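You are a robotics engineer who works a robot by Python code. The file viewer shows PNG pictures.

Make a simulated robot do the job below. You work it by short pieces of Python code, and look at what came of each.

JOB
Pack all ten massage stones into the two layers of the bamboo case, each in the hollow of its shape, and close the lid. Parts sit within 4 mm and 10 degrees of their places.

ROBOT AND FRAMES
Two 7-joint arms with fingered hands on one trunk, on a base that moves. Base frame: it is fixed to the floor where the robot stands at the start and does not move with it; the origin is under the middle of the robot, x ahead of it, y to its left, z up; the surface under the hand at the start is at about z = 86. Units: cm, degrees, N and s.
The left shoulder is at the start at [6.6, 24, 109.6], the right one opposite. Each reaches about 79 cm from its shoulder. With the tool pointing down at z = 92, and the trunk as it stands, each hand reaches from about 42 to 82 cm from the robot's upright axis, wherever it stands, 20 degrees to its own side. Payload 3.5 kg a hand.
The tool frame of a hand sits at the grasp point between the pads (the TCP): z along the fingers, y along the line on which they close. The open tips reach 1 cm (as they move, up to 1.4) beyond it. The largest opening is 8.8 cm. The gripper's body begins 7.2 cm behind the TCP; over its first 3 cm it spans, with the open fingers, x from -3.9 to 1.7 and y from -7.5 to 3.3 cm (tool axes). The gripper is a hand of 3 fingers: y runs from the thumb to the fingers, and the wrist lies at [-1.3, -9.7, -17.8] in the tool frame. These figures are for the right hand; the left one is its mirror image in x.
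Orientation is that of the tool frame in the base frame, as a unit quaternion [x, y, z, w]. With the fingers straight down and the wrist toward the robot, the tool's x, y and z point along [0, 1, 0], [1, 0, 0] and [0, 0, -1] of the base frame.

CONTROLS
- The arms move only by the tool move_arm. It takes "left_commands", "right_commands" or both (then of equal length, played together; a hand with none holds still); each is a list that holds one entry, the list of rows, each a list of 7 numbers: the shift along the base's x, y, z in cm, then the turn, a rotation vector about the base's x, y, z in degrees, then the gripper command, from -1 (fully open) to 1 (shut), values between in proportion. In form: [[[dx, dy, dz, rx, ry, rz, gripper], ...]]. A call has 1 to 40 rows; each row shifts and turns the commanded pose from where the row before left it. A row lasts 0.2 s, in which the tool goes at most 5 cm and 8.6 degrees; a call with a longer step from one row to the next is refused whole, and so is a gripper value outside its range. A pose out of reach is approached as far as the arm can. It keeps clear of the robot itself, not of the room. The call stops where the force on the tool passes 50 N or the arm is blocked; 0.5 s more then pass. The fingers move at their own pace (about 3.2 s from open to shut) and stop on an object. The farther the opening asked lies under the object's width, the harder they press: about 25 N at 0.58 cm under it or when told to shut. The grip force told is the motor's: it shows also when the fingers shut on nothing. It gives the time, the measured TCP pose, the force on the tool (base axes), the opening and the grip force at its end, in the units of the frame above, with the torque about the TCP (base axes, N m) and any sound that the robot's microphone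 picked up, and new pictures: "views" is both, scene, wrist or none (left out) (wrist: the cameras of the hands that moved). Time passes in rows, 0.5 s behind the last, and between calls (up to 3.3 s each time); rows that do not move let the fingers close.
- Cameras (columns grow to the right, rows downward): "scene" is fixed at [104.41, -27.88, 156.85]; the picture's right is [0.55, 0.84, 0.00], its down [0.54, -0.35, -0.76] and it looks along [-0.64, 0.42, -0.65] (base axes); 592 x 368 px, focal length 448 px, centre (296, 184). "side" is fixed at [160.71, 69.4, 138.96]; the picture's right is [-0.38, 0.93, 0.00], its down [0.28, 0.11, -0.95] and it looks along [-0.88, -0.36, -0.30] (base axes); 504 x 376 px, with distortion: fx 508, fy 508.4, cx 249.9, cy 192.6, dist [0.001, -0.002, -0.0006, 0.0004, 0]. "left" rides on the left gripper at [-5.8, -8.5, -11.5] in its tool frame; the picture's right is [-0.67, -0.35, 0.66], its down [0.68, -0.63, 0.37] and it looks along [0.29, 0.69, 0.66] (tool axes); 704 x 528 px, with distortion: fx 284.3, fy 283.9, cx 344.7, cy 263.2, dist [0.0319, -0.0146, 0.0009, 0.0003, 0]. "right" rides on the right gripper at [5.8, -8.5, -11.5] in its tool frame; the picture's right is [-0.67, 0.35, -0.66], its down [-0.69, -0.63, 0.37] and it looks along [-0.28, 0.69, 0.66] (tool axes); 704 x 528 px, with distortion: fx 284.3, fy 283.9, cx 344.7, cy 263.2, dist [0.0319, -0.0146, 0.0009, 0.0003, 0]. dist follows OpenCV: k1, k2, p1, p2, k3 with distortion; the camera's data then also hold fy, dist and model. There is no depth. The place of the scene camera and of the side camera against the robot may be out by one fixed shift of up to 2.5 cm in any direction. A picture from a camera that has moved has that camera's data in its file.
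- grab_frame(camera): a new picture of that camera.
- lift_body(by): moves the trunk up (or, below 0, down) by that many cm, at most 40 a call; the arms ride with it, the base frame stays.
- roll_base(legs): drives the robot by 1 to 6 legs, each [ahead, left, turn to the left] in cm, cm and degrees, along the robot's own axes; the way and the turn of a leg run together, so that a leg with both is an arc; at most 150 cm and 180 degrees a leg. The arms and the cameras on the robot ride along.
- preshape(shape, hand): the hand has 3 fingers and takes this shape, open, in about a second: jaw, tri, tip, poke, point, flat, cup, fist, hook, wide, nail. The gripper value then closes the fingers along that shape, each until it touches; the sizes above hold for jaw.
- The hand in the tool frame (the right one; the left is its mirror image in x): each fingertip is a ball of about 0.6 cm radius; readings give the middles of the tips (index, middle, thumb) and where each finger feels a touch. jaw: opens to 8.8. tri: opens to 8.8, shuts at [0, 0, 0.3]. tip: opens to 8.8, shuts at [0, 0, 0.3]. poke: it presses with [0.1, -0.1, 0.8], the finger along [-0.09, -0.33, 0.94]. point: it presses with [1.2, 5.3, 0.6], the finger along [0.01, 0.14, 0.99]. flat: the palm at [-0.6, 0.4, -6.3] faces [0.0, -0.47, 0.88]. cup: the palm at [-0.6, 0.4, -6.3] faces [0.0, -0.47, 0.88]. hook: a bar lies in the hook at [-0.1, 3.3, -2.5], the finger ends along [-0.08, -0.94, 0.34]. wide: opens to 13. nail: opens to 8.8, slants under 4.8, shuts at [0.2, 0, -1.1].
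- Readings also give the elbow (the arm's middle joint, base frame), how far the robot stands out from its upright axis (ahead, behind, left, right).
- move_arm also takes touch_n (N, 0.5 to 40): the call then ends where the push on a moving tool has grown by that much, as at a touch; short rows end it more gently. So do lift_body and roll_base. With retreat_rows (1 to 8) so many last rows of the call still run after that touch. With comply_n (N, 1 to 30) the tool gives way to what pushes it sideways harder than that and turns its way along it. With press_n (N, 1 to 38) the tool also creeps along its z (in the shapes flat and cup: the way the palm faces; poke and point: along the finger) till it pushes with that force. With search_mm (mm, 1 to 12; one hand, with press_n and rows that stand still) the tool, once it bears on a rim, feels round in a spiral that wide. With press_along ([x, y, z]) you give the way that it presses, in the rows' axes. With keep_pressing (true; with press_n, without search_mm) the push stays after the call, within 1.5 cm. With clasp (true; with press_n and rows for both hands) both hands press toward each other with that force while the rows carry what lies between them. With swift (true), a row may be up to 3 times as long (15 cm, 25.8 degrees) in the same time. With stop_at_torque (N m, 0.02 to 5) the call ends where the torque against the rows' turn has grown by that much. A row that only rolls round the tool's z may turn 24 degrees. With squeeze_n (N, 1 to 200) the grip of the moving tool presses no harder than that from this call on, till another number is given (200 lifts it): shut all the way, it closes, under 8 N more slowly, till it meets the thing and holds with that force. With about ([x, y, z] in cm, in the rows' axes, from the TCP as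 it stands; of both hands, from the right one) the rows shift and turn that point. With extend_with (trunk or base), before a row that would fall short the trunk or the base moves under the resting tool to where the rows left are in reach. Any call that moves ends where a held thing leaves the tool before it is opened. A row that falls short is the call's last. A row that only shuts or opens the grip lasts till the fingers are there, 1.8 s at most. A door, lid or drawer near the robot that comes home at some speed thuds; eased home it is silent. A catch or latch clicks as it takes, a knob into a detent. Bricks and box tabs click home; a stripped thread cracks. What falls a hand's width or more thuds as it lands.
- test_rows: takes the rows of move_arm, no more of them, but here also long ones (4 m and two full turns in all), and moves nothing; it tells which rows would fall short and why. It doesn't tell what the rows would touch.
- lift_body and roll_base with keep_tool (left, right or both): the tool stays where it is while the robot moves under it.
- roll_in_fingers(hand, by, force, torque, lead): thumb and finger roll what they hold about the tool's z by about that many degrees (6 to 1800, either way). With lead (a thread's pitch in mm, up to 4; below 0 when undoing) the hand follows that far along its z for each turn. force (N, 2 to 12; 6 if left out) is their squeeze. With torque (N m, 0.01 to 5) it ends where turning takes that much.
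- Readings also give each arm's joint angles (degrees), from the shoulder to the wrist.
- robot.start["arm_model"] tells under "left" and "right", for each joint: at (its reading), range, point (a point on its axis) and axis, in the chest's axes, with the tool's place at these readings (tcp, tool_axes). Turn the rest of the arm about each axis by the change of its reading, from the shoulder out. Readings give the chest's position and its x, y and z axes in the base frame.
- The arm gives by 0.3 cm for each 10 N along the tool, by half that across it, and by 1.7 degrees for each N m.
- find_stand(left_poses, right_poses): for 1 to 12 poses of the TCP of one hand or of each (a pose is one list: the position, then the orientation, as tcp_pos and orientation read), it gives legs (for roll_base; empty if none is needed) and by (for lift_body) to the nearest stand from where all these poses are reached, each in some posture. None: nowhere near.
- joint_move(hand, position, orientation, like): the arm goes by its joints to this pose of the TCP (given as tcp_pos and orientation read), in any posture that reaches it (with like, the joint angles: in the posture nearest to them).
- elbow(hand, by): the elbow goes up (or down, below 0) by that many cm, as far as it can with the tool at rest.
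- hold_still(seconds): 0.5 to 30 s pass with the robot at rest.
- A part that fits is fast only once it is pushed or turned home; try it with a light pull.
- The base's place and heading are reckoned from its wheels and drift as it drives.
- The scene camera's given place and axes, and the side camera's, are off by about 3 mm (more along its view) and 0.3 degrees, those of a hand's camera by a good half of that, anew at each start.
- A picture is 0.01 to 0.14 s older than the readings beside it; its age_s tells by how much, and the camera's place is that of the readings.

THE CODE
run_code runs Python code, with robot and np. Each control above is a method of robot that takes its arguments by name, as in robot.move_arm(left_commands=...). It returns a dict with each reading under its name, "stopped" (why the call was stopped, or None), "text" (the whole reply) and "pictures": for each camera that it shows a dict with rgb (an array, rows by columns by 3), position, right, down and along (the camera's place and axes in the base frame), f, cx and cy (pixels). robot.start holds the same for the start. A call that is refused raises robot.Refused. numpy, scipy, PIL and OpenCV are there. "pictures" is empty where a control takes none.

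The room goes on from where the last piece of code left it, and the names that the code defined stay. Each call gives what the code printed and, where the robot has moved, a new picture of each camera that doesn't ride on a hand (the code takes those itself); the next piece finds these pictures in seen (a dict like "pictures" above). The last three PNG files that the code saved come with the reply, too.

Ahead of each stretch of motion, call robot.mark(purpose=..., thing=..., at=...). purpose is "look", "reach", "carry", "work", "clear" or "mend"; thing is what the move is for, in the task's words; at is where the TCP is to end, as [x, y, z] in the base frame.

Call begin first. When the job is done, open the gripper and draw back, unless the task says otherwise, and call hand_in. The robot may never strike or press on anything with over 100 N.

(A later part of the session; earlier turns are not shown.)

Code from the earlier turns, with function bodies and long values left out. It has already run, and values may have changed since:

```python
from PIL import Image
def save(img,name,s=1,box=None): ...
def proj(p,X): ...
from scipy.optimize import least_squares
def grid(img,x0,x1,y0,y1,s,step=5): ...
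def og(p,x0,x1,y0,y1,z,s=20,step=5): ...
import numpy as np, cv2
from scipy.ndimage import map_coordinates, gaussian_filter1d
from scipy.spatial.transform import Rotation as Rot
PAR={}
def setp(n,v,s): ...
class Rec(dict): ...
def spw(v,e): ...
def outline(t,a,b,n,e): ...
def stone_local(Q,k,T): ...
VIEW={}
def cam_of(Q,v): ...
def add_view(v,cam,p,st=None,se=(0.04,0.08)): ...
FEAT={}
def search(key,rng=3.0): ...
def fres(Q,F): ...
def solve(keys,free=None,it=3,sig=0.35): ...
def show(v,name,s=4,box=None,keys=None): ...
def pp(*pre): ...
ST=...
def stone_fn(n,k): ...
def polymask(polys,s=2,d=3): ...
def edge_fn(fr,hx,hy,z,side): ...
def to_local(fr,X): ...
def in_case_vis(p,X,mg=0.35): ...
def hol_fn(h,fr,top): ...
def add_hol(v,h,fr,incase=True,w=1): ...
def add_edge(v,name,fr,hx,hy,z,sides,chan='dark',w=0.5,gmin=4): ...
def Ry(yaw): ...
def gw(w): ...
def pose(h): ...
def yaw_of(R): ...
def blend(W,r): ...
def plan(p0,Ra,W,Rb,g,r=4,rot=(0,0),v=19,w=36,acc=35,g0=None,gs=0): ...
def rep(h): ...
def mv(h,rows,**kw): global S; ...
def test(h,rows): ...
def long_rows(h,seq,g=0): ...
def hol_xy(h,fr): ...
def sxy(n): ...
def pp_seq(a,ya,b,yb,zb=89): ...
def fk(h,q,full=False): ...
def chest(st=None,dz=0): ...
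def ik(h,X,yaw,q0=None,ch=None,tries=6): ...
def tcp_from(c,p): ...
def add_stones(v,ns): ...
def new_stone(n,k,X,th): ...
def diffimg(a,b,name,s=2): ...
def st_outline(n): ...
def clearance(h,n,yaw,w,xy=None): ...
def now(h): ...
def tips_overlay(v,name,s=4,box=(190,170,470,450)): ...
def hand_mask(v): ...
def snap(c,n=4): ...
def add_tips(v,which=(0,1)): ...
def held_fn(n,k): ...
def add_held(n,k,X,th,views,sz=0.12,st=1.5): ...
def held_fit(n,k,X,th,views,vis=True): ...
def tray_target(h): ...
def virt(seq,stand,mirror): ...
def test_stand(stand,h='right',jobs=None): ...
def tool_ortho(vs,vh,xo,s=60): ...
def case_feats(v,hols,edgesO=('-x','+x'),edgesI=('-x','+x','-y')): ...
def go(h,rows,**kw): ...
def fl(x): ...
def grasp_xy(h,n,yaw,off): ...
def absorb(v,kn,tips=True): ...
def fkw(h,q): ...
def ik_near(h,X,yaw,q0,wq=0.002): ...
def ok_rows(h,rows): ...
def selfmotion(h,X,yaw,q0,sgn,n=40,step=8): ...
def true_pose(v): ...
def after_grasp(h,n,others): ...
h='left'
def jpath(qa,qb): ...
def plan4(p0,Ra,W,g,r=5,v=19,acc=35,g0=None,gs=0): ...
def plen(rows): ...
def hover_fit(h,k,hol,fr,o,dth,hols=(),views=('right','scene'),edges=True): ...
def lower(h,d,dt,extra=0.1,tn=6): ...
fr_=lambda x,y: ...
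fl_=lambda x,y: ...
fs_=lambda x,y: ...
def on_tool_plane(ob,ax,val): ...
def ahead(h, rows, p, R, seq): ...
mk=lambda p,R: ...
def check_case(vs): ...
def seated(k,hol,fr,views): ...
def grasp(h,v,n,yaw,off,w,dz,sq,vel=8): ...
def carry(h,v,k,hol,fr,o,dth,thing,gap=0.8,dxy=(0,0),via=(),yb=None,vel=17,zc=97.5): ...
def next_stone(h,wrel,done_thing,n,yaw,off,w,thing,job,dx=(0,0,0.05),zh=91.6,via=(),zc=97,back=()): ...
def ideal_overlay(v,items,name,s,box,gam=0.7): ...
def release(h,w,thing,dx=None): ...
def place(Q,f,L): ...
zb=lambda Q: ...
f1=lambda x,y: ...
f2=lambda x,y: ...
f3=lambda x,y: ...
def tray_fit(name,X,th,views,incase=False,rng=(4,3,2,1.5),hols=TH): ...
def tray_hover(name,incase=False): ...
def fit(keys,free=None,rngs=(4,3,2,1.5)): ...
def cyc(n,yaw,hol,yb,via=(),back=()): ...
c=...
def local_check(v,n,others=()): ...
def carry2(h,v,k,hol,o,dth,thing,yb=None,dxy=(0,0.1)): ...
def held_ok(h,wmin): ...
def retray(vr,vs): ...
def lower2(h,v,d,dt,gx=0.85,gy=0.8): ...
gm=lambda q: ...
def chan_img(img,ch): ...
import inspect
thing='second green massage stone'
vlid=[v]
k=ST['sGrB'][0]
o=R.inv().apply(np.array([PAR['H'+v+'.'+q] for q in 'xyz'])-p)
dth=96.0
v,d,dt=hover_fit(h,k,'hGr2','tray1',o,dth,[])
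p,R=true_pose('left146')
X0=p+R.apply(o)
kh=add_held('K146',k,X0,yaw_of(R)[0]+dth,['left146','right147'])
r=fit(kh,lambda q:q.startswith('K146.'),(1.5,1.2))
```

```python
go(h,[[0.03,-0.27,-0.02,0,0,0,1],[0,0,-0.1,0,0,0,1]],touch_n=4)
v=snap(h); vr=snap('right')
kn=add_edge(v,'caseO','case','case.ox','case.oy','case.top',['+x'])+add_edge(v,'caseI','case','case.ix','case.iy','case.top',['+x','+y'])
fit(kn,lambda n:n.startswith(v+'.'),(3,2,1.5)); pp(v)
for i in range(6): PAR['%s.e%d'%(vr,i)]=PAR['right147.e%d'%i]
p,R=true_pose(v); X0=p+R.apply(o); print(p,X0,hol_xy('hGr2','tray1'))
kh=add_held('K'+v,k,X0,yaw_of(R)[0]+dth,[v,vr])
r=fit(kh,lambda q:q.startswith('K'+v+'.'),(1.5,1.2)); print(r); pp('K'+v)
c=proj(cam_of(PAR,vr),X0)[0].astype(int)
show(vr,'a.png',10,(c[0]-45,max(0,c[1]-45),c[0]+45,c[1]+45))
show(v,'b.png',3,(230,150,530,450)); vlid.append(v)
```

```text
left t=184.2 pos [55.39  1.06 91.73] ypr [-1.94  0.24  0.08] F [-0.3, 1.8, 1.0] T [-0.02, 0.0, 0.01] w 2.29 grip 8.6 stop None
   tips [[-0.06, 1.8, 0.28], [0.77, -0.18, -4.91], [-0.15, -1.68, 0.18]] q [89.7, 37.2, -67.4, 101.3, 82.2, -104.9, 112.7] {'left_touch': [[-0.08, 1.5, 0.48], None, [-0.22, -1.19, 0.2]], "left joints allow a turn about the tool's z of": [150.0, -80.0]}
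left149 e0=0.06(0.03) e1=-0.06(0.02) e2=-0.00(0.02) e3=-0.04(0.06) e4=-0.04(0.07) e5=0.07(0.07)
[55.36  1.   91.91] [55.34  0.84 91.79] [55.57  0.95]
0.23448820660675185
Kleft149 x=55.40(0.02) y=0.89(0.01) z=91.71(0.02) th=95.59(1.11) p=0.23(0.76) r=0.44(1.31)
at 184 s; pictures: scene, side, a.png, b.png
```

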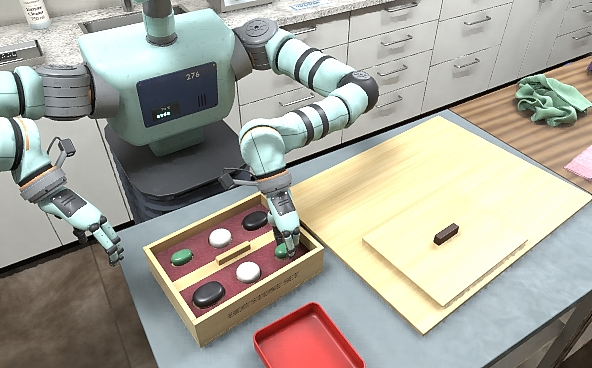

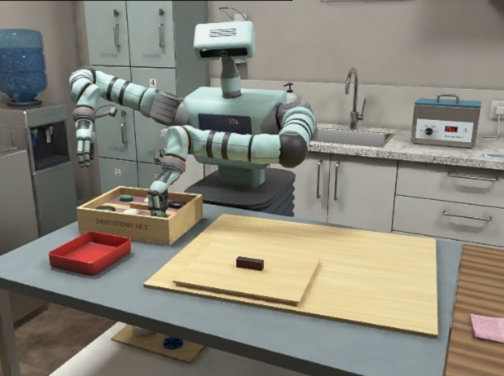

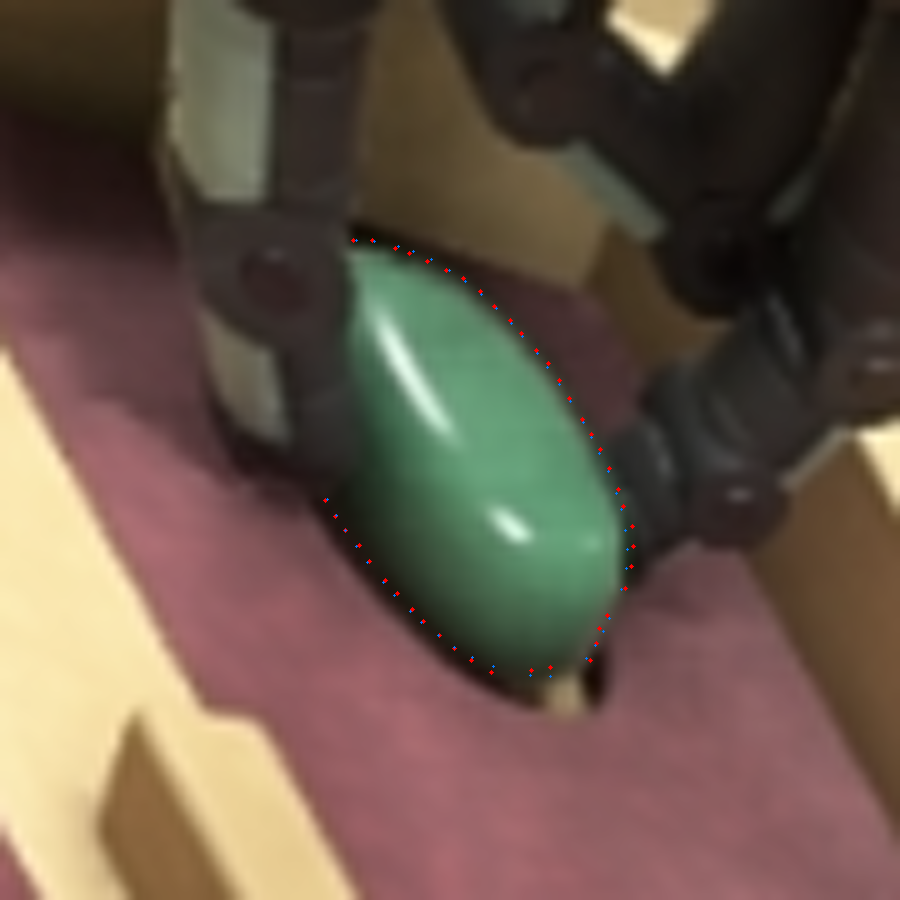

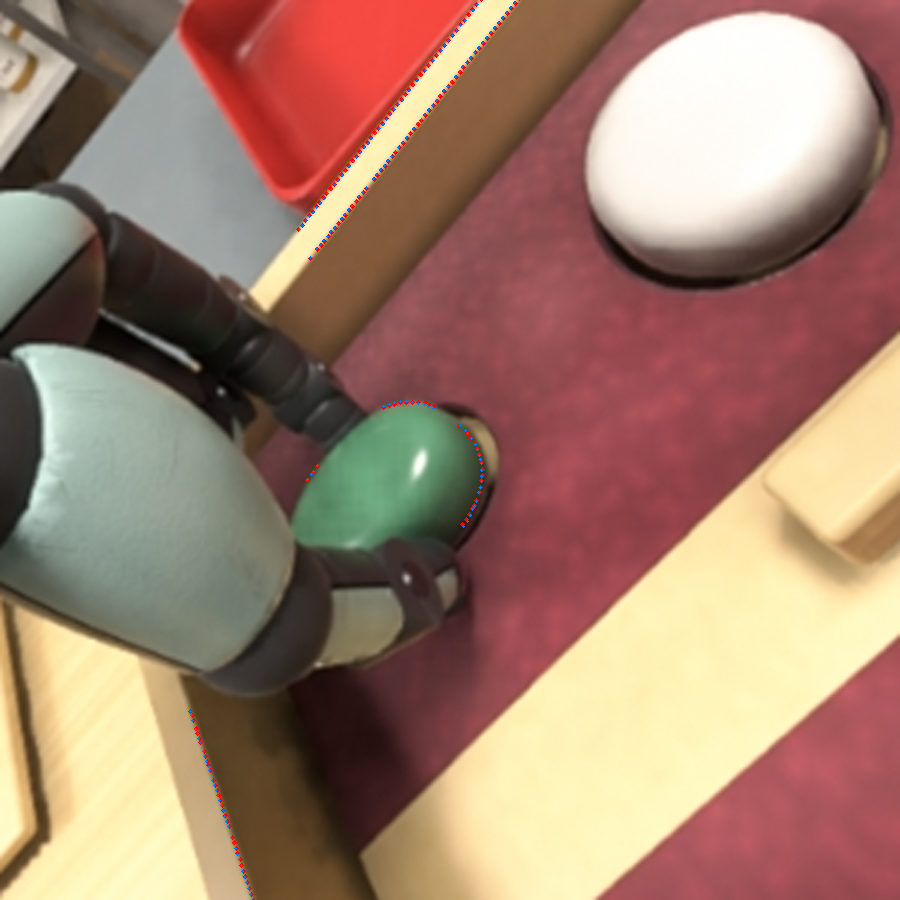

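```python
pp('lid0'); pp('lid')
vs=snap('scene'); vd=snap('side')
def lidbox(q,m=3):
    L=np.array([[a*11.5,b*14.5,z] for a in(-1,0,1) for b in(-1,0,1) for z in (87,90)],float); X=place(PAR,'lid0',L); c=cam_of(PAR,q)
    ok=(X-np.array(c['position']))@np.array(c['along'])>3
    uv=proj(c,X[ok]); H,W=VIEW[q]['p']['rgb'].shape[:2]
    return (int(max(0,uv[:,0].min())),int(max(0,uv[:,1].min())),int(min(W,uv[:,0].max())),int(min(H,uv[:,1].max())))
good=[]
for q in VIEW:
    if VIEW[q]['cam'] in('left','right'):
        c=cam_of(PAR,q); X=np.array([[68.2,31.5,89.5]]); dep=((X-np.array(c['position']))@np.array(c['along']))[0]; uv=proj(c,X)[0]
        if dep>5 and 0<uv[0]<704 and 0<uv[1]<528: good.append(q); print(q,np.array(c['position']),uv)
save(VIEW[vs]['p']['rgb'],'a.png',6,lidbox(vs)); save(VIEW[vd]['p']['rgb'],'b.png',6,lidbox(vd)); save(VIEW['left138']['p']['rgb'],'c.png',4,(260,0,500,200))
```

```text
lid0 x=68.20(0.00) y=31.65(0.00) th=3.20(0.00) top=88.40(0.00)
lid hx=10.25(0.00) hy=13.25(0.00)
left0 [ 31.55  35.12 119.15] [402.98 166.92]
right0 [ 31.99   7.82 126.94] [158.91  92.4 ]
right1 [ 35.32  13.75 105.02] [425.63 208.92]
right4 [ 36.13  24.55 100.34] [414.6  150.39]
Tright1 [ 35.26  13.78 105.01] [425.91 209.15]
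Tright4 [ 36.12  24.63 100.31] [415.07 150.82]
Tleft0 [ 31.57  35.09 119.14] [402.73 166.49]
Tright0 [ 31.96   7.84 126.91] [159.1   92.09]
right5 [ 36.21  24.42 100.12] [415.39 147.42]
right6 [ 35.72  -3.77 101.6 ] [397.35  72.4 ]
right8 [ 35.63  -3.76 100.05] [406.39  63.94]
left12 [ 43.05  21.24 103.13] [340.47 137.32]
Tleft12 [ 43.13  21.24 103.14] [339.9  138.32]
left14 [ 43.16  21.54 100.46] [321.38 116.17]
left16 [ 38.48 -20.27 101.89] [106.85 390.18]
left19 [ 38.52 -20.18 100.38] [ 96.6  378.09]
left26 [ 46.34  32.2  100.63] [617.14  12.22]
left28 [ 47.31  -8.31 102.34] [142.91 378.37]
left31 [ 46.88  -7.6  100.52] [119.84 399.  ]
left39 [ 47.77 -20.33 102.11] [ 96.69 437.78]
left42 [ 48.03 -19.79 100.47] [ 84.08 438.3 ]
left45 [ 43.46  -5.54 102.78] [159.09 351.49]
left48 [ 43.32  -5.7  101.94] [153.03 350.08]
left55 [ 43.1  -14.48 108.19] [171.41 381.4 ]
left58 [ 42.24 -14.21 107.26] [167.38 388.82]
left61 [ 41.87 -13.53 107.19] [158.88 404.53]
left64 [ 41.88 -13.54 107.19] [158.95 404.39]
left65 [ 41.88 -13.54 107.19] [158.95 404.39]
left66 [ 41.88 -13.54 107.19] [158.95 404.39]
left67 [ 41.88 -13.54 107.19] [158.95 404.39]
left68 [ 41.88 -13.54 107.19] [158.95 404.39]
left69 [ 41.88 -13.54 107.19] [158.95 404.39]
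left70 [ 41.88 -13.54 107.19] [158.95 404.39]
left71 [ 41.88 -13.54 107.19] [158.95 404.39]
left72 [ 42.13 -13.66 106.09] [152.07 399.72]
left75 [ 42.13 -13.66 106.09] [152.07 399.72]
left78 [ 42.02 -14.01 103.33] [131.67 394.96]
left86 [ 37.11  -6.4  104.51] [171.74 325.47]
left89 [ 36.84  -6.12 103.41] [162.47 330.15]
left92 [ 28.57  36.28 102.62] [200.1  275.07]
left95 [ 28.49  36.31 100.22] [179.15 270.43]
left103 [ 28.6   20.19 102.71] [126.32 487.33]
left106 [ 28.7   20.69 100.32] [ 94.16 491.5 ]
left120 [ 38.09 -23.12 104.61] [129.15 371.55]
left123 [ 37.91 -22.75 103.41] [115.09 387.14]
left126 [ 42.39  13.11 104.41] [213.18 359.5 ]
left129 [ 42.37  13.03 104.45] [212.93 360.14]
left130 [ 42.57  13.1  100.24] [170.52 357.92]
left132 [ 48.44 -21.85 104.45] [110.96 447.6 ]
left135 [ 48.7  -22.13 103.49] [102.42 447.11]
left138 [ 29.14  38.02 102.75] [363.04  29.55]
left141 [ 28.88  38.02 100.07] [344.71   9.06]
left143 [ 47.22  -5.03 104.46] [162.79 400.63]
left146 [ 46.85  -4.41 103.37] [151.14 412.61]
left149 [ 46.68  -4.79 103.45] [150.33 413.19]
at 184 s; pictures: a.png, b.png, c.png
```

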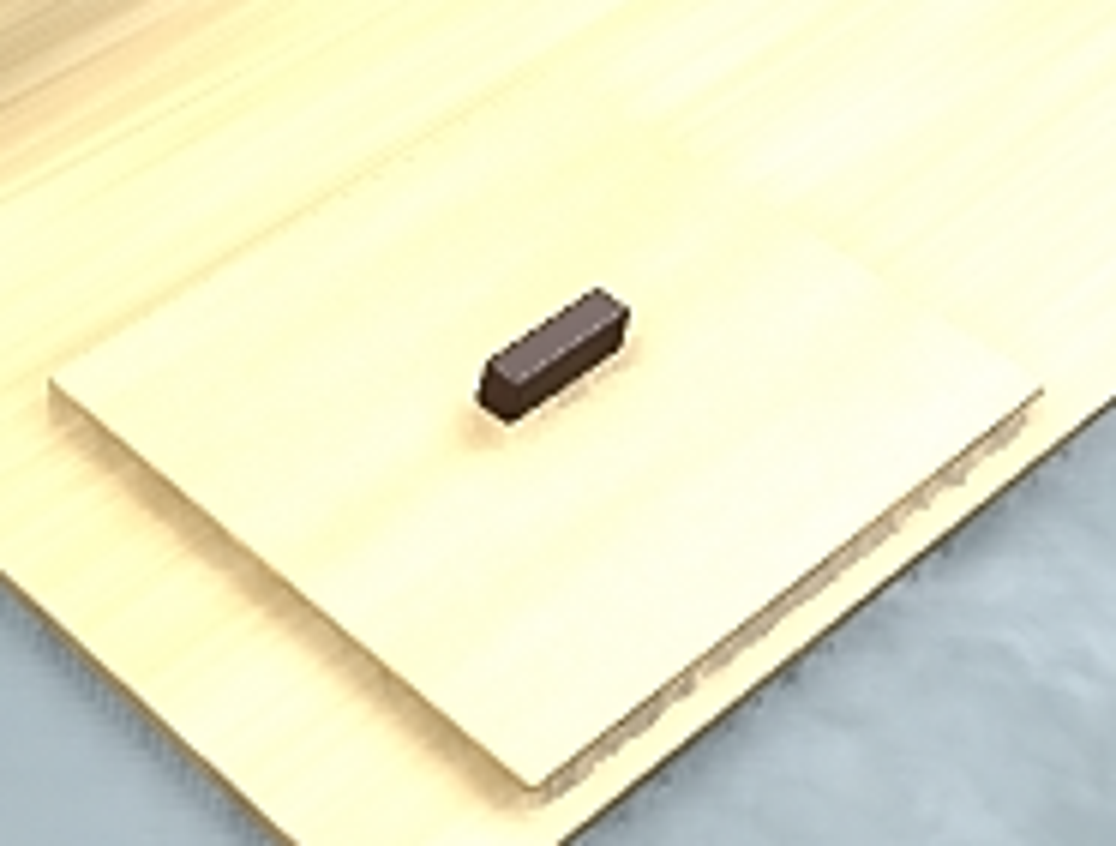

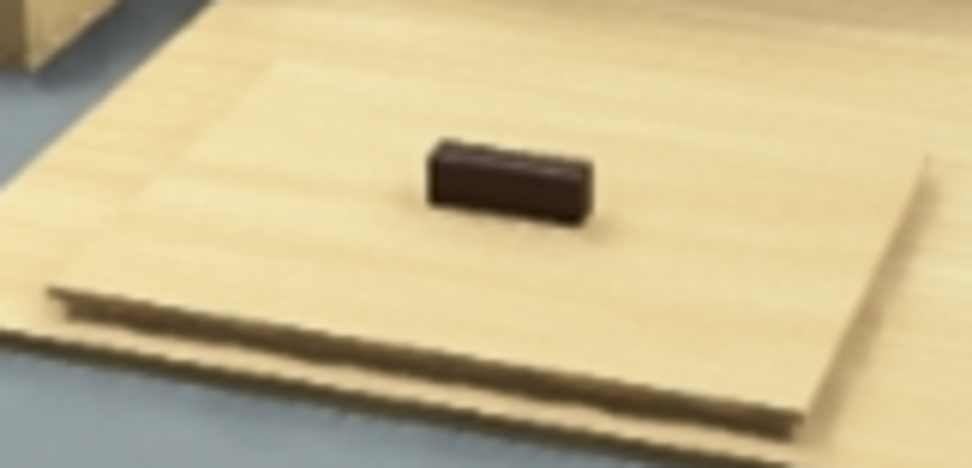

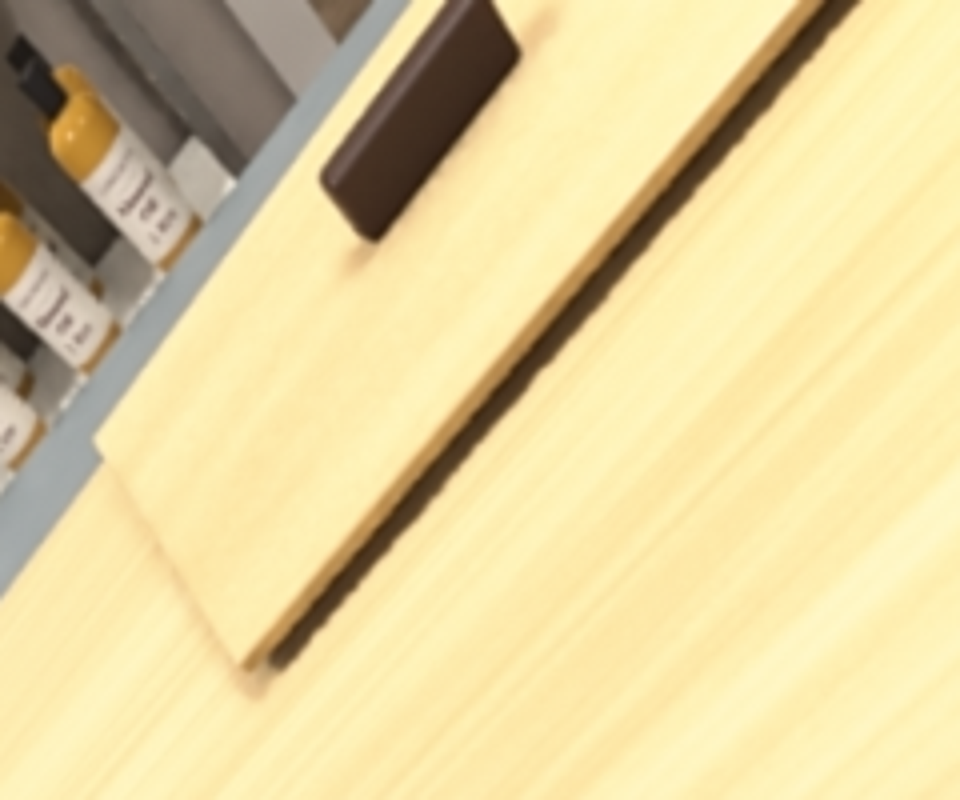

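```python
import types
fs=[n for n,f in globals().items() if isinstance(f,types.FunctionType)]
print(fs)
kk=add_edge('left138','lidT','lid0','lid.hx','lid.hy','lid0.top',['-x']); print(kk,{a:(b if a!='m' else None) for a,b in FEAT[kk[0]].items()})
```

```text
['save', 'K', 'Rm', 'D', 'proj', 'rays', 'onz', 'tri', 'avg', 'ortho', 'least_squares', 'sb', 'sc', 'sd', 'rr', 'll', 'adj', 'res', 'grid', 'og', 'map_coordinates', 'gaussian_filter1d', 'setp', 'spw', 'outline', 'place', 'stone_local', 'cam_of', 'add_view', 'chan_img', 'search', 'fres', 'solve', 'fit', 'show', 'pp', 'stone_fn', 'polymask', 'edge_fn', 'to_local', 'in_case_vis', 'hol_fn', 'add_hol', 'add_edge', 'Ry', 'gw', 'pose', 'yaw_of', 'blend', 'plan', 'rep', 'mv', 'test', 'long_rows', 'hol_xy', 'sxy', 'pp_seq', 'fk', 'chest', 'ik', 'snap', 'tcp_from', 'add_stones', 'new_stone', 'diffimg', 'st_outline', 'clearance', 'now', 'tips_overlay', 'hand_mask', '_snap', 'add_tips', 'held_fn', 'add_held', 'held_fit', 'tray_target', 'virt', 'test_stand', 'tool_ortho', 'case_feats', 'go', 'fl', 'grasp_xy', 'absorb', 'fkw', 'ik_near', 'ok_rows', 'selfmotion', 'true_pose', 'grasp', 'after_grasp', 'jpath', 'plan4', 'plen', 'hover_fit', 'lower', 'fr_', 'fl_', 'fs_', 'on_tool_plane', 'release', 'ahead', 'mk', 'check_case', 'seated', 'carry', 'next_stone', 'ideal_overlay', 'zb', 'f1', 'f2', 'f3', 'tray_fit', 'tray_hover', '_fit', 'cyc', 'local_check', 'carry2', 'held_ok', 'lower2', 'retray', 'gm', '_ci', 'f', 'lidbox']
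[('left138', 'lidT', '-x')] {'view': 'left138', 'fn': <function edge_fn.<locals>.fn at 0x7f1a70f49580>, 'kind': 'line', 'T': array([[0.06],
       [0.06],
       [0.07],
       [0.07],
       [0.08],
       [0.08],
       [0.09],
       [0.09],
       [0.1 ],
       [0.1 ],
       [0.1 ],
       [0.11],
       [0.11],
       [0.12],
       [0.12],
       [0.13],
       [0.13],
       [0.14],
       [0.14],
       [0.14],
       [0.15],
       [0.15],
       [0.16],
       [0.16],
       [0.17],
       [0.17],
       [0.17],
       [0.18],
       [0.18],
       [0.19],
       [0.19],
       [0.2 ],
       [0.2 ],
       [0.21],
       [0.21],
       [0.21],
       [0.22],
       [0.22],
       [0.23],
       [0.23],
       [0.24],
       [0.24],
       [0.25],
       [0.25],
       [0.25],
       [0.26],
       [0.26],
       [0.27],
       [0.27],
       [0.28],
       [0.28],
       [0.29],
       [0.29],
       [0.29],
       [0.3 ],
       [0.3 ],
       [0.31],
       [0.31],
       [0.32],
       [0.32],
       [0.33],
       [0.33],
       [0.33],
       [0.34],
       [0.34],
       [0.35],
       [0.35],
       [0.36],
       [0.36],
       [0.37],
       [0.37],
       [0.37],
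       [0.38],
       [0.38],
       [0.39],
       [0.39],
       [0.4 ],
       [0.4 ],
       [0.4 ],
       [0.41],
       [0.41],
       [0.42],
       [0.42],
       [0.43],
       [0.43],
       [0.44],
       [0.44],
       [0.44],
       [0.45],
       [0.45],
       [0.46],
       [0.46],
       [0.47],
       [0.47],
       [0.48],
       [0.48],
       [0.48],
       [0.49],
       [0.49],
       [0.5 ],
       [0.5 ],
       [0.51],
       [0.51],
       [0.52],
       [0.52],
       [0.52],
       [0.53],
       [0.53],
       [0.54],
       [0.54],
       [0.55],
       [0.55],
       [0.56],
       [0.56],
       [0.56],
       [0.57],
       [0.57],
       [0.58],
       [0.58],
       [0.59],
       [0.59],
       [0.6 ],
       [0.6 ],
       [0.6 ],
       [0.61],
       [0.61],
       [0.62],
       [0.62],
       [0.63],
       [0.63],
       [0.63],
       [0.64],
       [0.64],
       [0.65],
       [0.65],
       [0.66],
       [0.66],
       [0.67],
       [0.67],
       [0.67],
       [0.68],
       [0.68],
       [0.69],
       [0.69],
       [0.7 ],
       [0.7 ],
       [0.71],
       [0.71],
       [0.71],
       [0.72],
       [0.72],
       [0.73],
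       [0.73],
       [0.74],
       [0.74],
       [0.75],
       [0.75],
       [0.75],
       [0.76],
       [0.76],
       [0.77],
       [0.77],
       [0.78],
       [0.78],
       [0.79],
       [0.79],
       [0.79],
       [0.8 ],
       [0.8 ],
       [0.81],
       [0.81],
       [0.82],
       [0.82],
       [0.83],
       [0.83],
       [0.83],
       [0.84],
       [0.84],
       [0.85],
       [0.85],
       [0.86],
       [0.86],
       [0.86],
       [0.87],
       [0.87],
       [0.88],
       [0.88],
       [0.89],
       [0.89],
       [0.9 ],
       [0.9 ],
       [0.9 ],
       [0.91],
       [0.91],
       [0.92],
       [0.92],
       [0.93],
       [0.93],
       [0.94],
       [0.94]]), 'chan': 'dark', 'abs': True, 'w': 0.5, 'gmin': 4}
(Q, T)
at 184 s; pictures: none, as the robot has not moved
```

```python
for q,nm in zip(['left14','left26','right5'],'abc'):
    b=lidbox(q); print(q,b); save(VIEW[q]['p']['rgb'],nm+'.png',3.5,b)
```

```text
left14 (212, 0, 584, 298)
left26 (0, 0, 704, 528)
right5 (248, 0, 499, 318)
at 184 s; pictures: a.png, c.png
```

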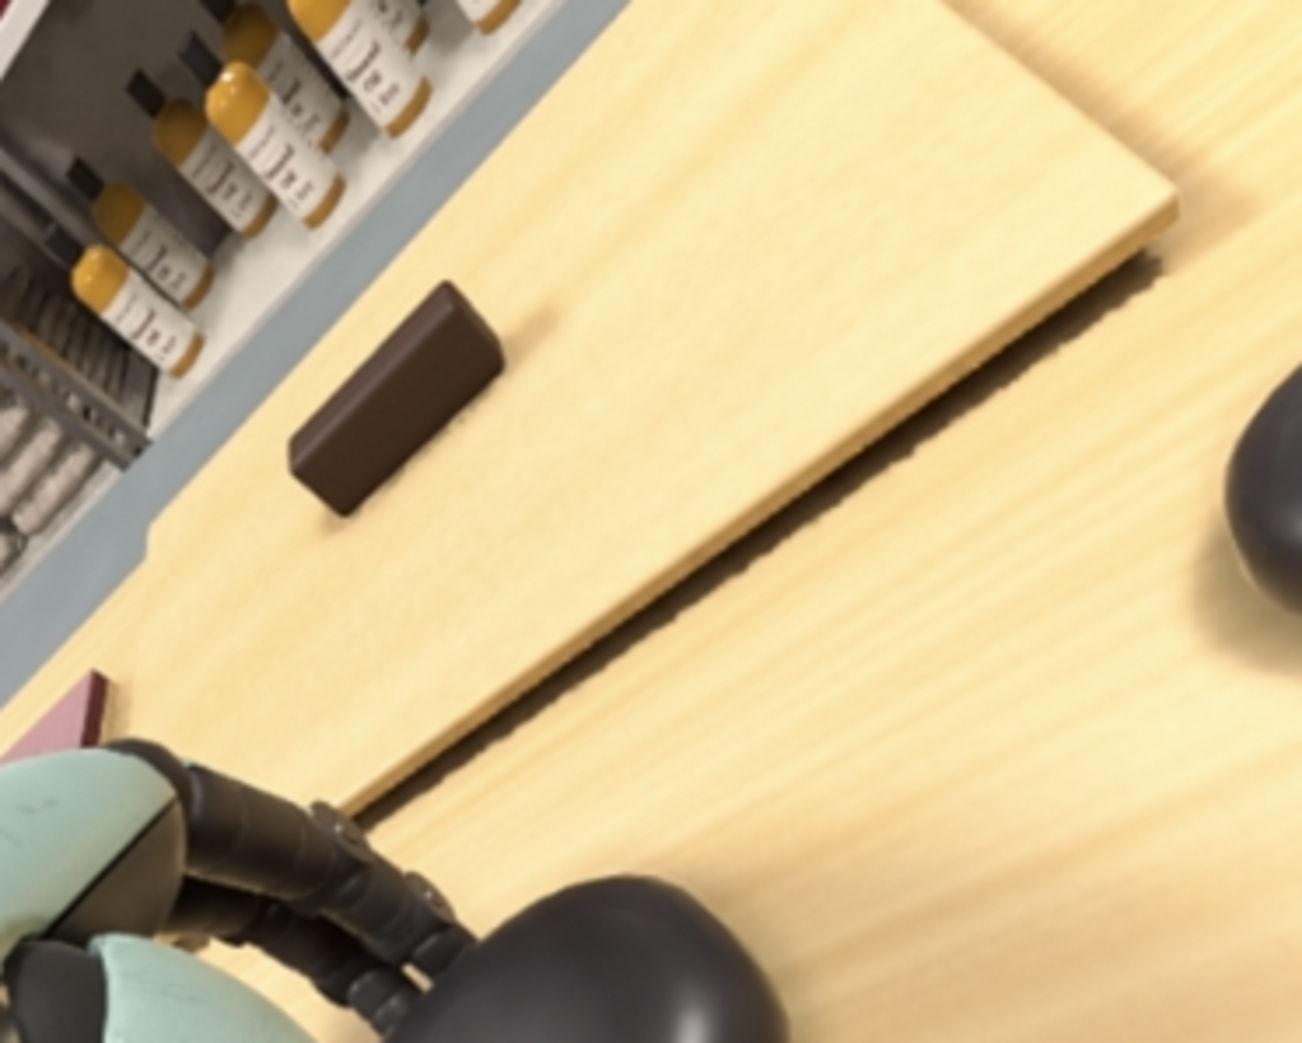

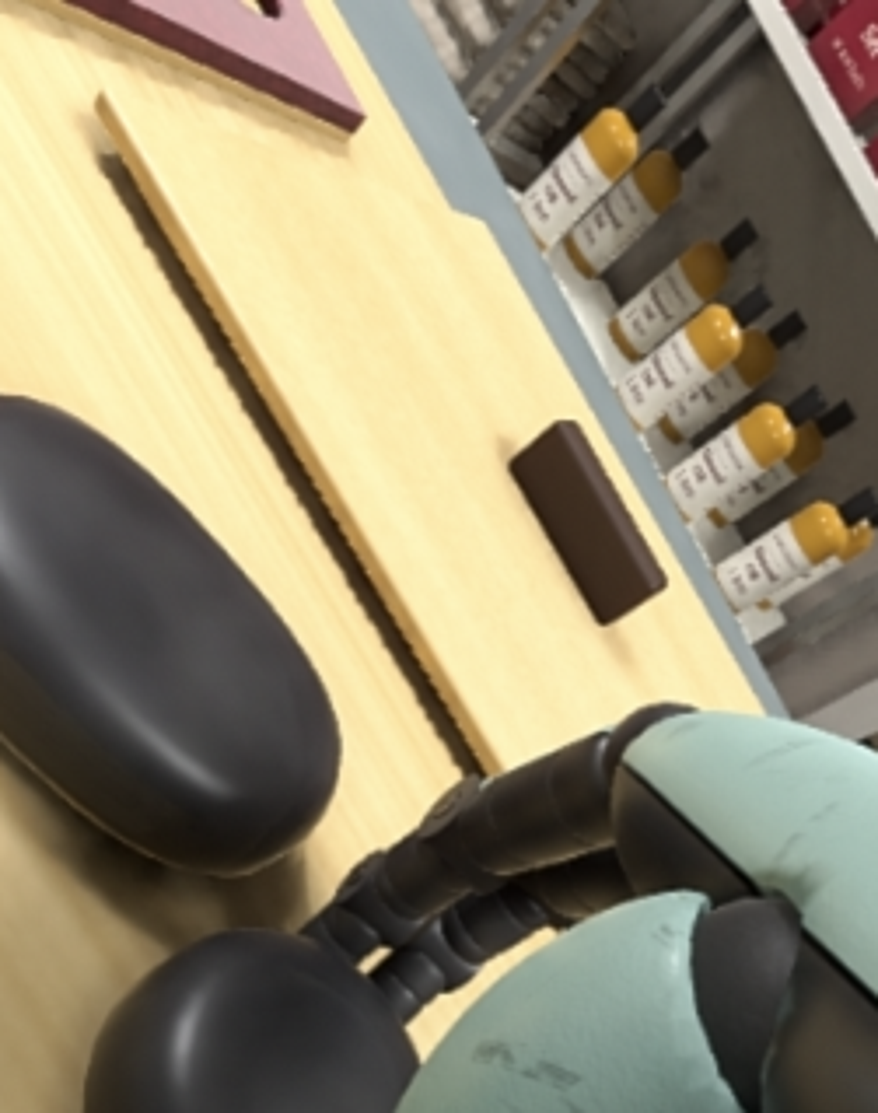

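```python
from PIL import ImageDraw
print({a:(getattr(b,'shape',None)) for a,b in VIEW['left138'].items()})
LD=dict(hx=10.35,hy=13.35,t=0.5,kx=0.7,ky=2.5,kh=2.0)
def lidX(P,L): return Rot.from_euler('ZYX',[P['th'],P['p'],P['r']],degrees=True).apply(L)+[P['x'],P['y'],P['z']]
def lid_segs(P,c,plate=True):
    # each: name, fn(P)->(A,B), inner point fn, polarity (+1: inner side brighter), channel
    cl=Rot.from_euler('ZYX',[P['th'],P['p'],P['r']],degrees=True).inv().apply(np.array(c['position'])-[P['x'],P['y'],P['z']]); o=[]
    sides={'+x':((1,-1),(1,1),0,1),'-x':((-1,-1),(-1,1),0,-1),'+y':((-1,1),(1,1),1,1),'-y':((-1,-1),(1,-1),1,-1)}
    def pt(kind,a,z): return (lambda P:np.array([a[0]*P['kx'],a[1]*P['ky'],z*P['kh']])) if kind=='k' else (lambda P:np.array([a[0]*P['hx'],a[1]*P['hy'],-z*P['t']]))
    visk={s:cl[ax]*sg>P['k'+'xy'[ax]] for s,(a,b,ax,sg) in sides.items()}; ctr=np.array([0,0,P['kh']/2])
    for s,(a,b,ax,sg) in sides.items():
        z=0 if visk[s] else 1; o.append(('k'+s,pt('k',a,z),pt('k',b,z),ctr,-1,0))
        if plate:
            o.append(('T'+s,pt('p',a,0),pt('p',b,0),np.zeros(3),1,2 if cl[ax]*sg>P['h'+'xy'[ax]] else 0))
            if cl[ax]*sg>P['h'+'xy'[ax]]: o.append(('B'+s,pt('p',a,1),pt('p',b,1),np.zeros(3),1,0))
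    for a in [(1,1),(1,-1),(-1,1),(-1,-1)]:
        if visk['+x' if a[0]>0 else '-x']!=visk['+y' if a[1]>0 else '-y']: o.append(('kv',pt('k',a,0),pt('k',a,1),ctr,-1,0))
    return o
def lid_meas(P,q,names,rng,gmin=4):
    c=cam_of(PAR,q); img=np.asarray(VIEW[q]['p']['rgb'],float); H,W=img.shape[:2]; out=[]
    for nm,fa,fb,inn,pol,ch in lid_segs(P,c):
        if not(nm in names or (nm[0]=='k' and 'k' in names)): continue
        if isinstance(names,dict) and names.get(nm): pol,ch=names[nm]
        A,B=fa(P),fb(P); t=np.linspace(0.15 if nm[0]=='k' else 0.03,0.85 if nm[0]=='k' else 0.97,12 if nm[0]=='k' else 70)[:,None]
        X=lidX(P,A+(B-A)*t); dep=(X-np.array(c['position']))@np.array(c['along']); k_=dep>0.45*np.linalg.norm(X-np.array(c['position']),axis=1)
        if k_.sum()<3: continue
        t=t[k_]; L=A+(B-A)*t; uv=proj(c,lidX(P,L)); tg=proj(c,lidX(P,L+(B-A)*1e-3))-uv
        if np.linalg.norm(tg,axis=1).mean()*1e3<4: continue
        N=np.c_[tg[:,1],-tg[:,0]]; N/=np.linalg.norm(N,axis=1)[:,None]; iv=proj(c,lidX(P,L+(inn-L)*1e-2))-uv; N*=np.sign((iv*N).sum(1))[:,None]
        s=np.arange(-rng-2,rng+2.01,0.25); pts=uv[:,None]+s[None,:,None]*N[:,None]
        im=img[...,ch] if ch<3 else img[...,0]-img[...,2]
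        g=pol*gaussian_filter1d(map_coordinates(im,[pts[...,1],pts[...,0]],order=1,mode='nearest'),2.5,axis=1,order=1)*4; g=g[:,8:-8]; s=s[8:-8]
        i=g.argmax(1); ar=np.arange(len(i)); ok=(i>0)&(i<len(s)-1)&(g[ar,i]>(15 if nm[0]=='k' else gmin))&(uv[:,0]>4)&(uv[:,0]<W-5)&(uv[:,1]>4)&(uv[:,1]<H-5)
        if VIEW[q].get('mask') is not None: ok&=~VIEW[q]['mask'][np.clip(uv[:,1].astype(int),0,H-1),np.clip(uv[:,0].astype(int),0,W-1)].astype(bool)
        i=np.clip(i,1,len(s)-2); a_,b_,c_=g[ar,i-1],g[ar,i],g[ar,i+1]; off=s[i]+0.25*0.5*(a_-c_)/np.minimum(a_-2*b_+c_,-1e-6)
        if ok.sum()>2: out.append((q,nm,fa,fb,t[ok],(uv+off[:,None]*N)[ok],N[ok]))
    return out
def lid_fit(P,spec,free,rngs=(4,3,2,1.5),verbose=True):
    P=dict(P); P0=dict(P); ks=list(free); cams={q:cam_of(PAR,q) for q in spec}
    for rng in rngs:
        M=sum([lid_meas(P,q,spec[q],rng) for q in spec],[])
        def rs(x,split=False):
            Q=dict(P); Q.update(zip(ks,x)); r=[((proj(cams[q],lidX(Q,fa(Q)+(fb(Q)-fa(Q))*t))-m)*N).sum(1) for q,nm,fa,fb,t,m,N in M]
            if split: return r
            return np.concatenate([a*(1 if m_[1][0]=='k' else .6) for a,m_ in zip(r,M)]+[[(Q[k]-P0[k])/free[k] for k in ks]])
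        sol=least_squares(rs,[P[k] for k in ks],loss='soft_l1',f_scale=0.3); P.update(zip(ks,sol.x))
    sdv=np.sqrt(np.diag(np.linalg.inv(sol.jac.T@sol.jac)))
    if verbose:
        print(' '.join('%s=%.2f(%.2f)'%(k,P[k],s_) for k,s_ in zip(ks,sdv)))
        for q in spec: print('  ',q,' '.join('%s:%d/%.2f'%(m_[1],len(r),np.median(r)) for m_,r in zip(M,rs(sol.x,True)) if m_[0]==q))
    return P,M
def lid_show(P,q,name,s,box=None,M=()):
    c=cam_of(PAR,q); im=Image.fromarray(np.clip(VIEW[q]['p']['rgb'],0,255).astype(np.uint8)); box=box or (0,0,im.width,im.height); im=im.crop(box); im=im.resize((int(im.width*s),int(im.height*s)),Image.BICUBIC); d_=ImageDraw.Draw(im)
    def dot(uv,col):
        for u in uv: x,y=(u[0]+.5-box[0])*s,(u[1]+.5-box[1])*s; d_.ellipse([x-1,y-1,x+1,y+1],fill=col)
    for nm,fa,fb,*_ in lid_segs(P,c):
        X=lidX(P,fa(P)+(fb(P)-fa(P))*np.linspace(0,1,8 if nm[0]=='k' else 50)[:,None]); dd=X-np.array(c['position']); X=X[dd@np.array(c['along'])>0.45*np.linalg.norm(dd,axis=1)]
        if len(X): dot(proj(c,X),(0,120,255))
    for m_ in M:
        if m_[0]==q: dot(m_[5],(255,0,0))
    im.save(name)
P=dict(LD,x=68.25,y=31.55,z=88.35,th=3.2,p=0,r=0)
spec={q:['k'] for q in ['scene0','scene145','side0',vd,'left0','left12','left14','right4','right5','right6','left138','right0']}
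P,M=lid_fit(P,spec,dict(x=1,y=1,z=.5,th=3,kx=.3,ky=1,kh=.5),(6,4,3,2))
lid_show(P,'left14','a.png',3.5,lidbox('left14'),M); lid_show(P,'scene145','b.png',6,lidbox('scene145'),M); lid_show(P,'left0','c.png',4,lidbox('left0'),M)
```

```text
{'p': None, 'cam': None, 'tcp': (3,), 'R': None, 'st': None, 'mask': (528, 704), 'cache': None}
x=68.25(0.02) y=31.40(0.01) z=88.39(0.02) th=3.48(0.51) kx=0.70(0.02) ky=2.90(0.01) kh=2.01(0.03)
   scene0 k+x:12/-0.00 k-x:12/-0.02 k+y:12/-0.16 k-y:12/-0.19 kv:12/0.04 kv:12/-0.13
   scene145 k+x:12/0.01 k-x:12/-0.02 k+y:12/-0.17 k-y:12/-0.18 kv:12/0.04 kv:12/-0.14
   side0 k+x:12/0.04 k-x:12/-0.15 kv:12/0.00 kv:12/0.04
   side152 k+x:12/0.02 k-x:12/-0.15 kv:12/0.00 kv:12/0.04
   left0 k+x:12/-0.17 k-x:12/-0.14 k+y:12/0.27 k-y:12/-0.21 kv:12/0.33 kv:12/-0.24
   left12 k+x:12/-0.21 k-x:12/0.27 k+y:12/-0.32 k-y:12/-0.07 kv:12/0.11 kv:12/0.11
   left14 k+x:12/-0.19 k-x:12/0.34 k+y:12/-0.70 k-y:12/0.46 kv:12/0.75 kv:12/-0.40
   right4 k+x:12/0.29 k-x:12/0.11 k+y:12/0.48 k-y:12/-0.24 kv:12/-0.13 kv:12/0.74
   right5 k+x:12/0.32 k-x:12/0.09 k+y:12/-0.62 k-y:12/0.80 kv:12/0.94 kv:12/-0.47
   right6 k+x:12/0.21 k-x:12/0.01 k+y:12/0.42 k-y:12/-0.22 kv:12/-0.49 kv:12/0.10
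   left138 k+x:11/0.66 k-x:12/-0.35 k+y:12/-0.35 kv:12/0.18 kv:7/0.08
   right0 k+x:12/0.00 k-x:12/-0.24 k+y:12/0.29 k-y:12/-0.27 kv:12/-0.25 kv:12/0.22
at 184 s; pictures: a.png, b.png, c.png
```

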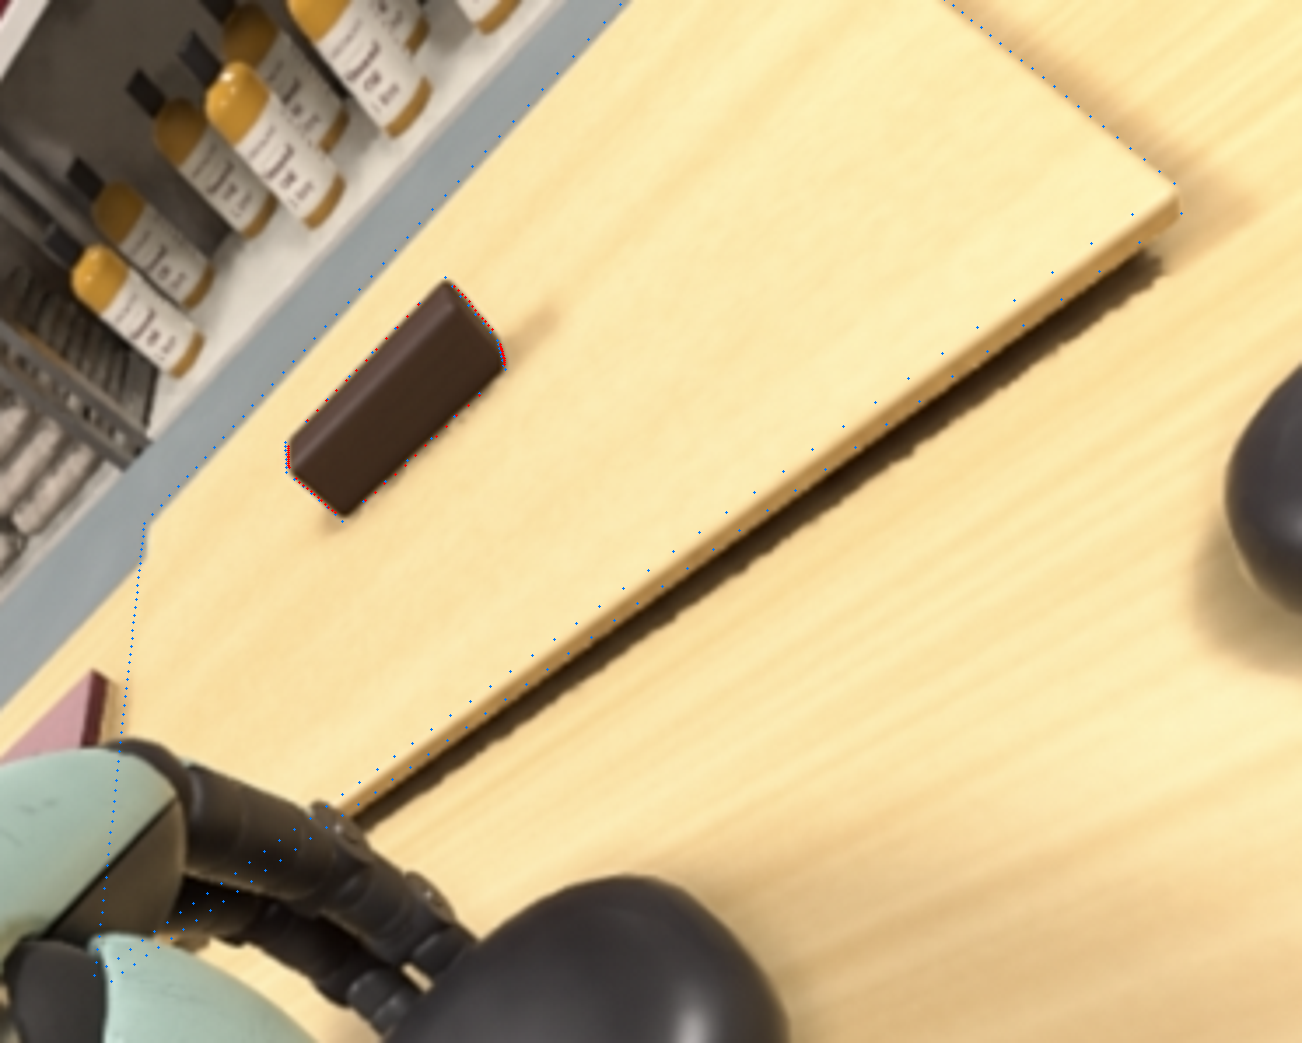

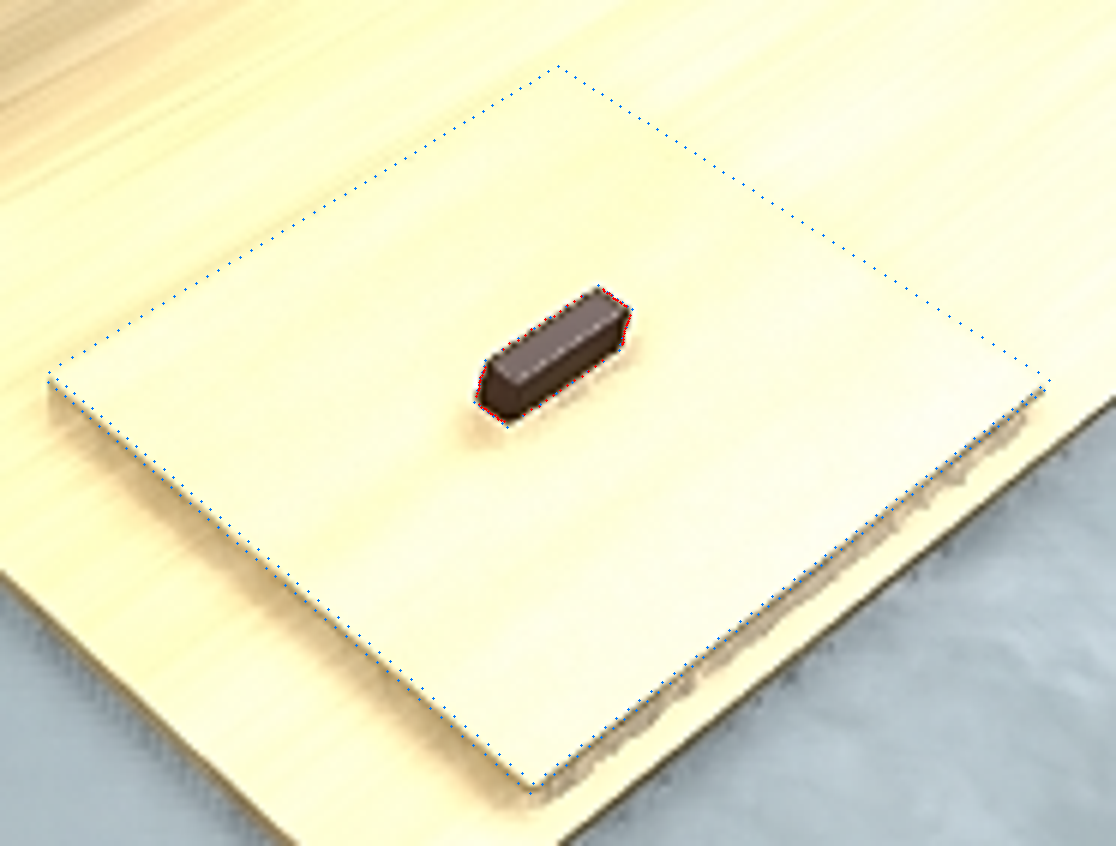

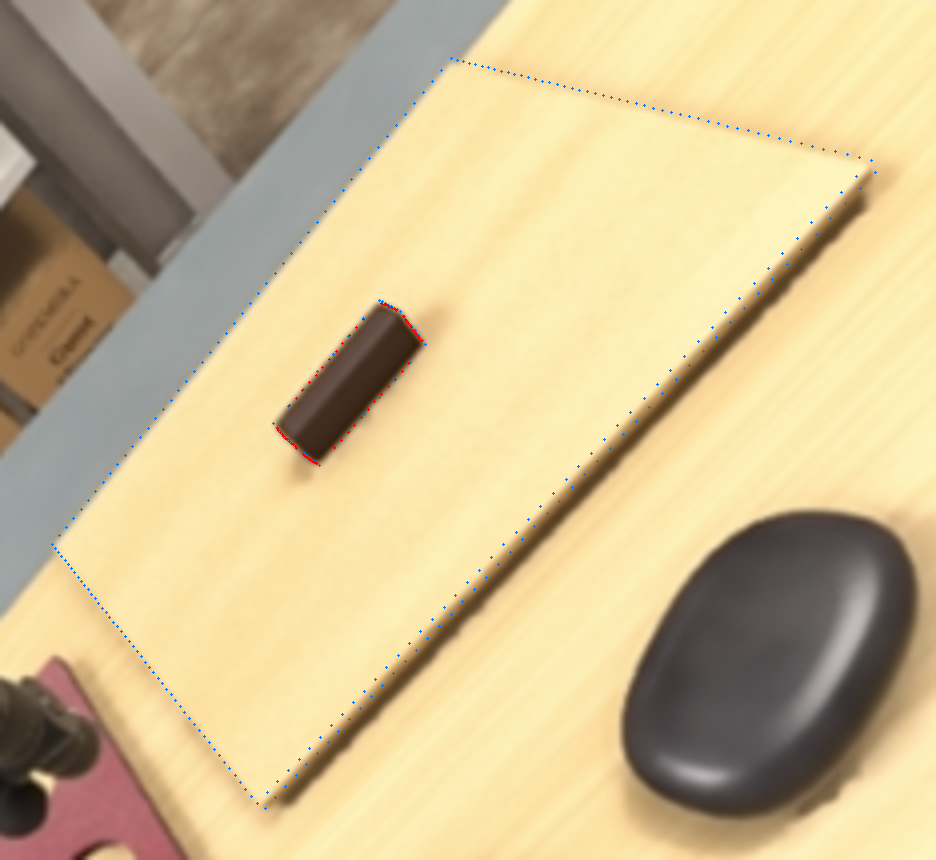

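```python
for q in spec:
    cam=VIEW[q]['cam']
    spec[q]={'k':None,'T+x':None,'T-y':None} if cam=='scene' else {'k':None,'T+x':(1,0)} if cam=='side' else {'k':None,'T-x':None,'B-x':None,'T+x':(1,3)}
P,M=lid_fit(P,spec,dict(x=1,y=1,z=.5,th=3,kx=.3,ky=1,kh=.5,hx=.3,hy=.1,t=.2),(4,3,2,1.5))
LID0=dict(P)
lid_show(P,'left14','a.png',3.5,lidbox('left14'),M); lid_show(P,vd,'b.png',6,lidbox(vd),M)
yaw=P['th']; a=np.array([P['x'],P['y']])
mk=lambda p,R:plan4(p,R,[(p[0],p[1],97,yaw_of(R)[0]),(*a,96.5,yaw),(*a,93.6,yaw)],-1,r=[(3,6),(7,2.5)],g0=gw(3.4),gs=97-p[2]+1)
p,R=now(h); rows=mk(p,R); print(np.array(rows))
c=(PAR['case.x'],PAR['case.y'])
print(ahead(h,rows,p,R,[((*a,89.6),yaw),((*a,98),yaw),((*c,98),4.1),((*c,94.8),4.1),((*c,102),4.1)]))
```

```text
x=68.22(0.01) y=31.40(0.01) z=88.26(0.01) th=3.59(0.08) kx=0.65(0.02) ky=2.90(0.01) kh=2.16(0.02) hx=10.43(0.01) hy=13.43(0.04) t=0.45(0.02)
   scene0 k+x:12/0.08 T+x:70/-0.37 k-x:12/0.06 k+y:12/-0.28 k-y:12/-0.56 T-y:70/0.01 kv:12/0.41 kv:12/0.06
   scene145 k+x:12/0.08 T+x:70/-0.38 k-x:12/0.07 k+y:12/-0.28 k-y:12/-0.56 T-y:70/0.01 kv:12/0.41 kv:12/0.02
   side0 k+x:12/-0.33 T+x:70/0.41 k-x:12/-0.20 kv:12/0.16 kv:12/0.07
   side152 k+x:12/-0.34 T+x:70/0.40 k-x:12/-0.21 kv:12/0.16 kv:12/0.07
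   left0 k+x:12/0.00 T+x:70/-0.03 k-x:12/-0.63 T-x:70/0.10 B-x:29/-1.08 k+y:12/0.11 k-y:12/-0.21 kv:12/0.34 kv:12/-0.12
   left12 k+x:12/-0.10 T+x:67/-0.27 k-x:12/-0.74 T-x:43/0.29 B-x:44/-0.22 k+y:12/-0.52 k-y:12/-0.51 kv:12/0.40 kv:12/0.18
   left14 k+x:12/-0.14 T+x:59/-0.47 k-x:12/-0.83 T-x:41/0.15 B-x:41/-0.28 k+y:12/-0.93 k-y:12/-0.05 kv:12/1.07 kv:12/-0.30
   right4 k+x:12/0.27 T+x:58/0.00 k-x:12/-0.94 T-x:46/0.45 B-x:44/0.49 k+y:12/0.30 k-y:12/-0.47 kv:12/-0.02 kv:12/0.75
   right5 k+x:12/0.29 T+x:60/0.06 k-x:12/-0.96 T-x:47/0.37 B-x:44/0.36 k+y:12/-0.82 k-y:12/0.60 kv:12/1.08 kv:12/-0.40
   right6 k+x:12/0.21 T+x:70/0.08 k-x:12/-0.82 T-x:52/0.31 B-x:53/0.43 k+y:12/0.21 k-y:12/-1.14 kv:12/-0.09 kv:12/0.20
   left138 k+x:11/0.64 T+x:45/0.48 k-x:3/-1.36 T-x:48/-0.13 B-x:49/-0.24 k+y:10/-0.94 kv:12/0.26 kv:7/0.22
   right0 k+x:12/0.23 T+x:70/-0.07 k-x:12/-0.70 T-x:66/-0.16 B-x:20/-0.83 k+y:12/0.15 k-y:12/-0.65 kv:12/0.06 kv:12/0.31
[[ 0.    0.    0.77 -0.23 -0.24  0.    0.23]
 [ 0.04  0.08  2.01  0.    0.    0.02  0.23]
 [ 0.64  1.5   1.64  0.    0.    0.28  0.23]
 [ 1.31  3.08  0.57  0.    0.    0.58  0.23]
 [ 1.42  3.34 -0.04  0.    0.    0.63 -1.  ]
 [ 1.42  3.34 -0.06  0.    0.    0.63 -1.  ]
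 [ 1.42  3.34 -0.06  0.    0.    0.63 -1.  ]
 [ 1.42  3.34 -0.06  0.    0.    0.63 -1.  ]
 [ 1.42  3.34 -0.06  0.    0.    0.63 -1.  ]
 [ 1.42  3.34 -0.07  0.    0.    0.63 -1.  ]
 [ 1.26  2.96 -0.36  0.    0.    0.56 -1.  ]
 [ 0.85  1.99 -0.86  0.    0.    0.38 -1.  ]
 [ 0.28  0.66 -1.21  0.    0.    0.12 -1.  ]
 [ 0.    0.01 -0.56  0.    0.    0.   -1.  ]]
every row is in reach
at 184 s; pictures: scene, side, a.png, b.png
```

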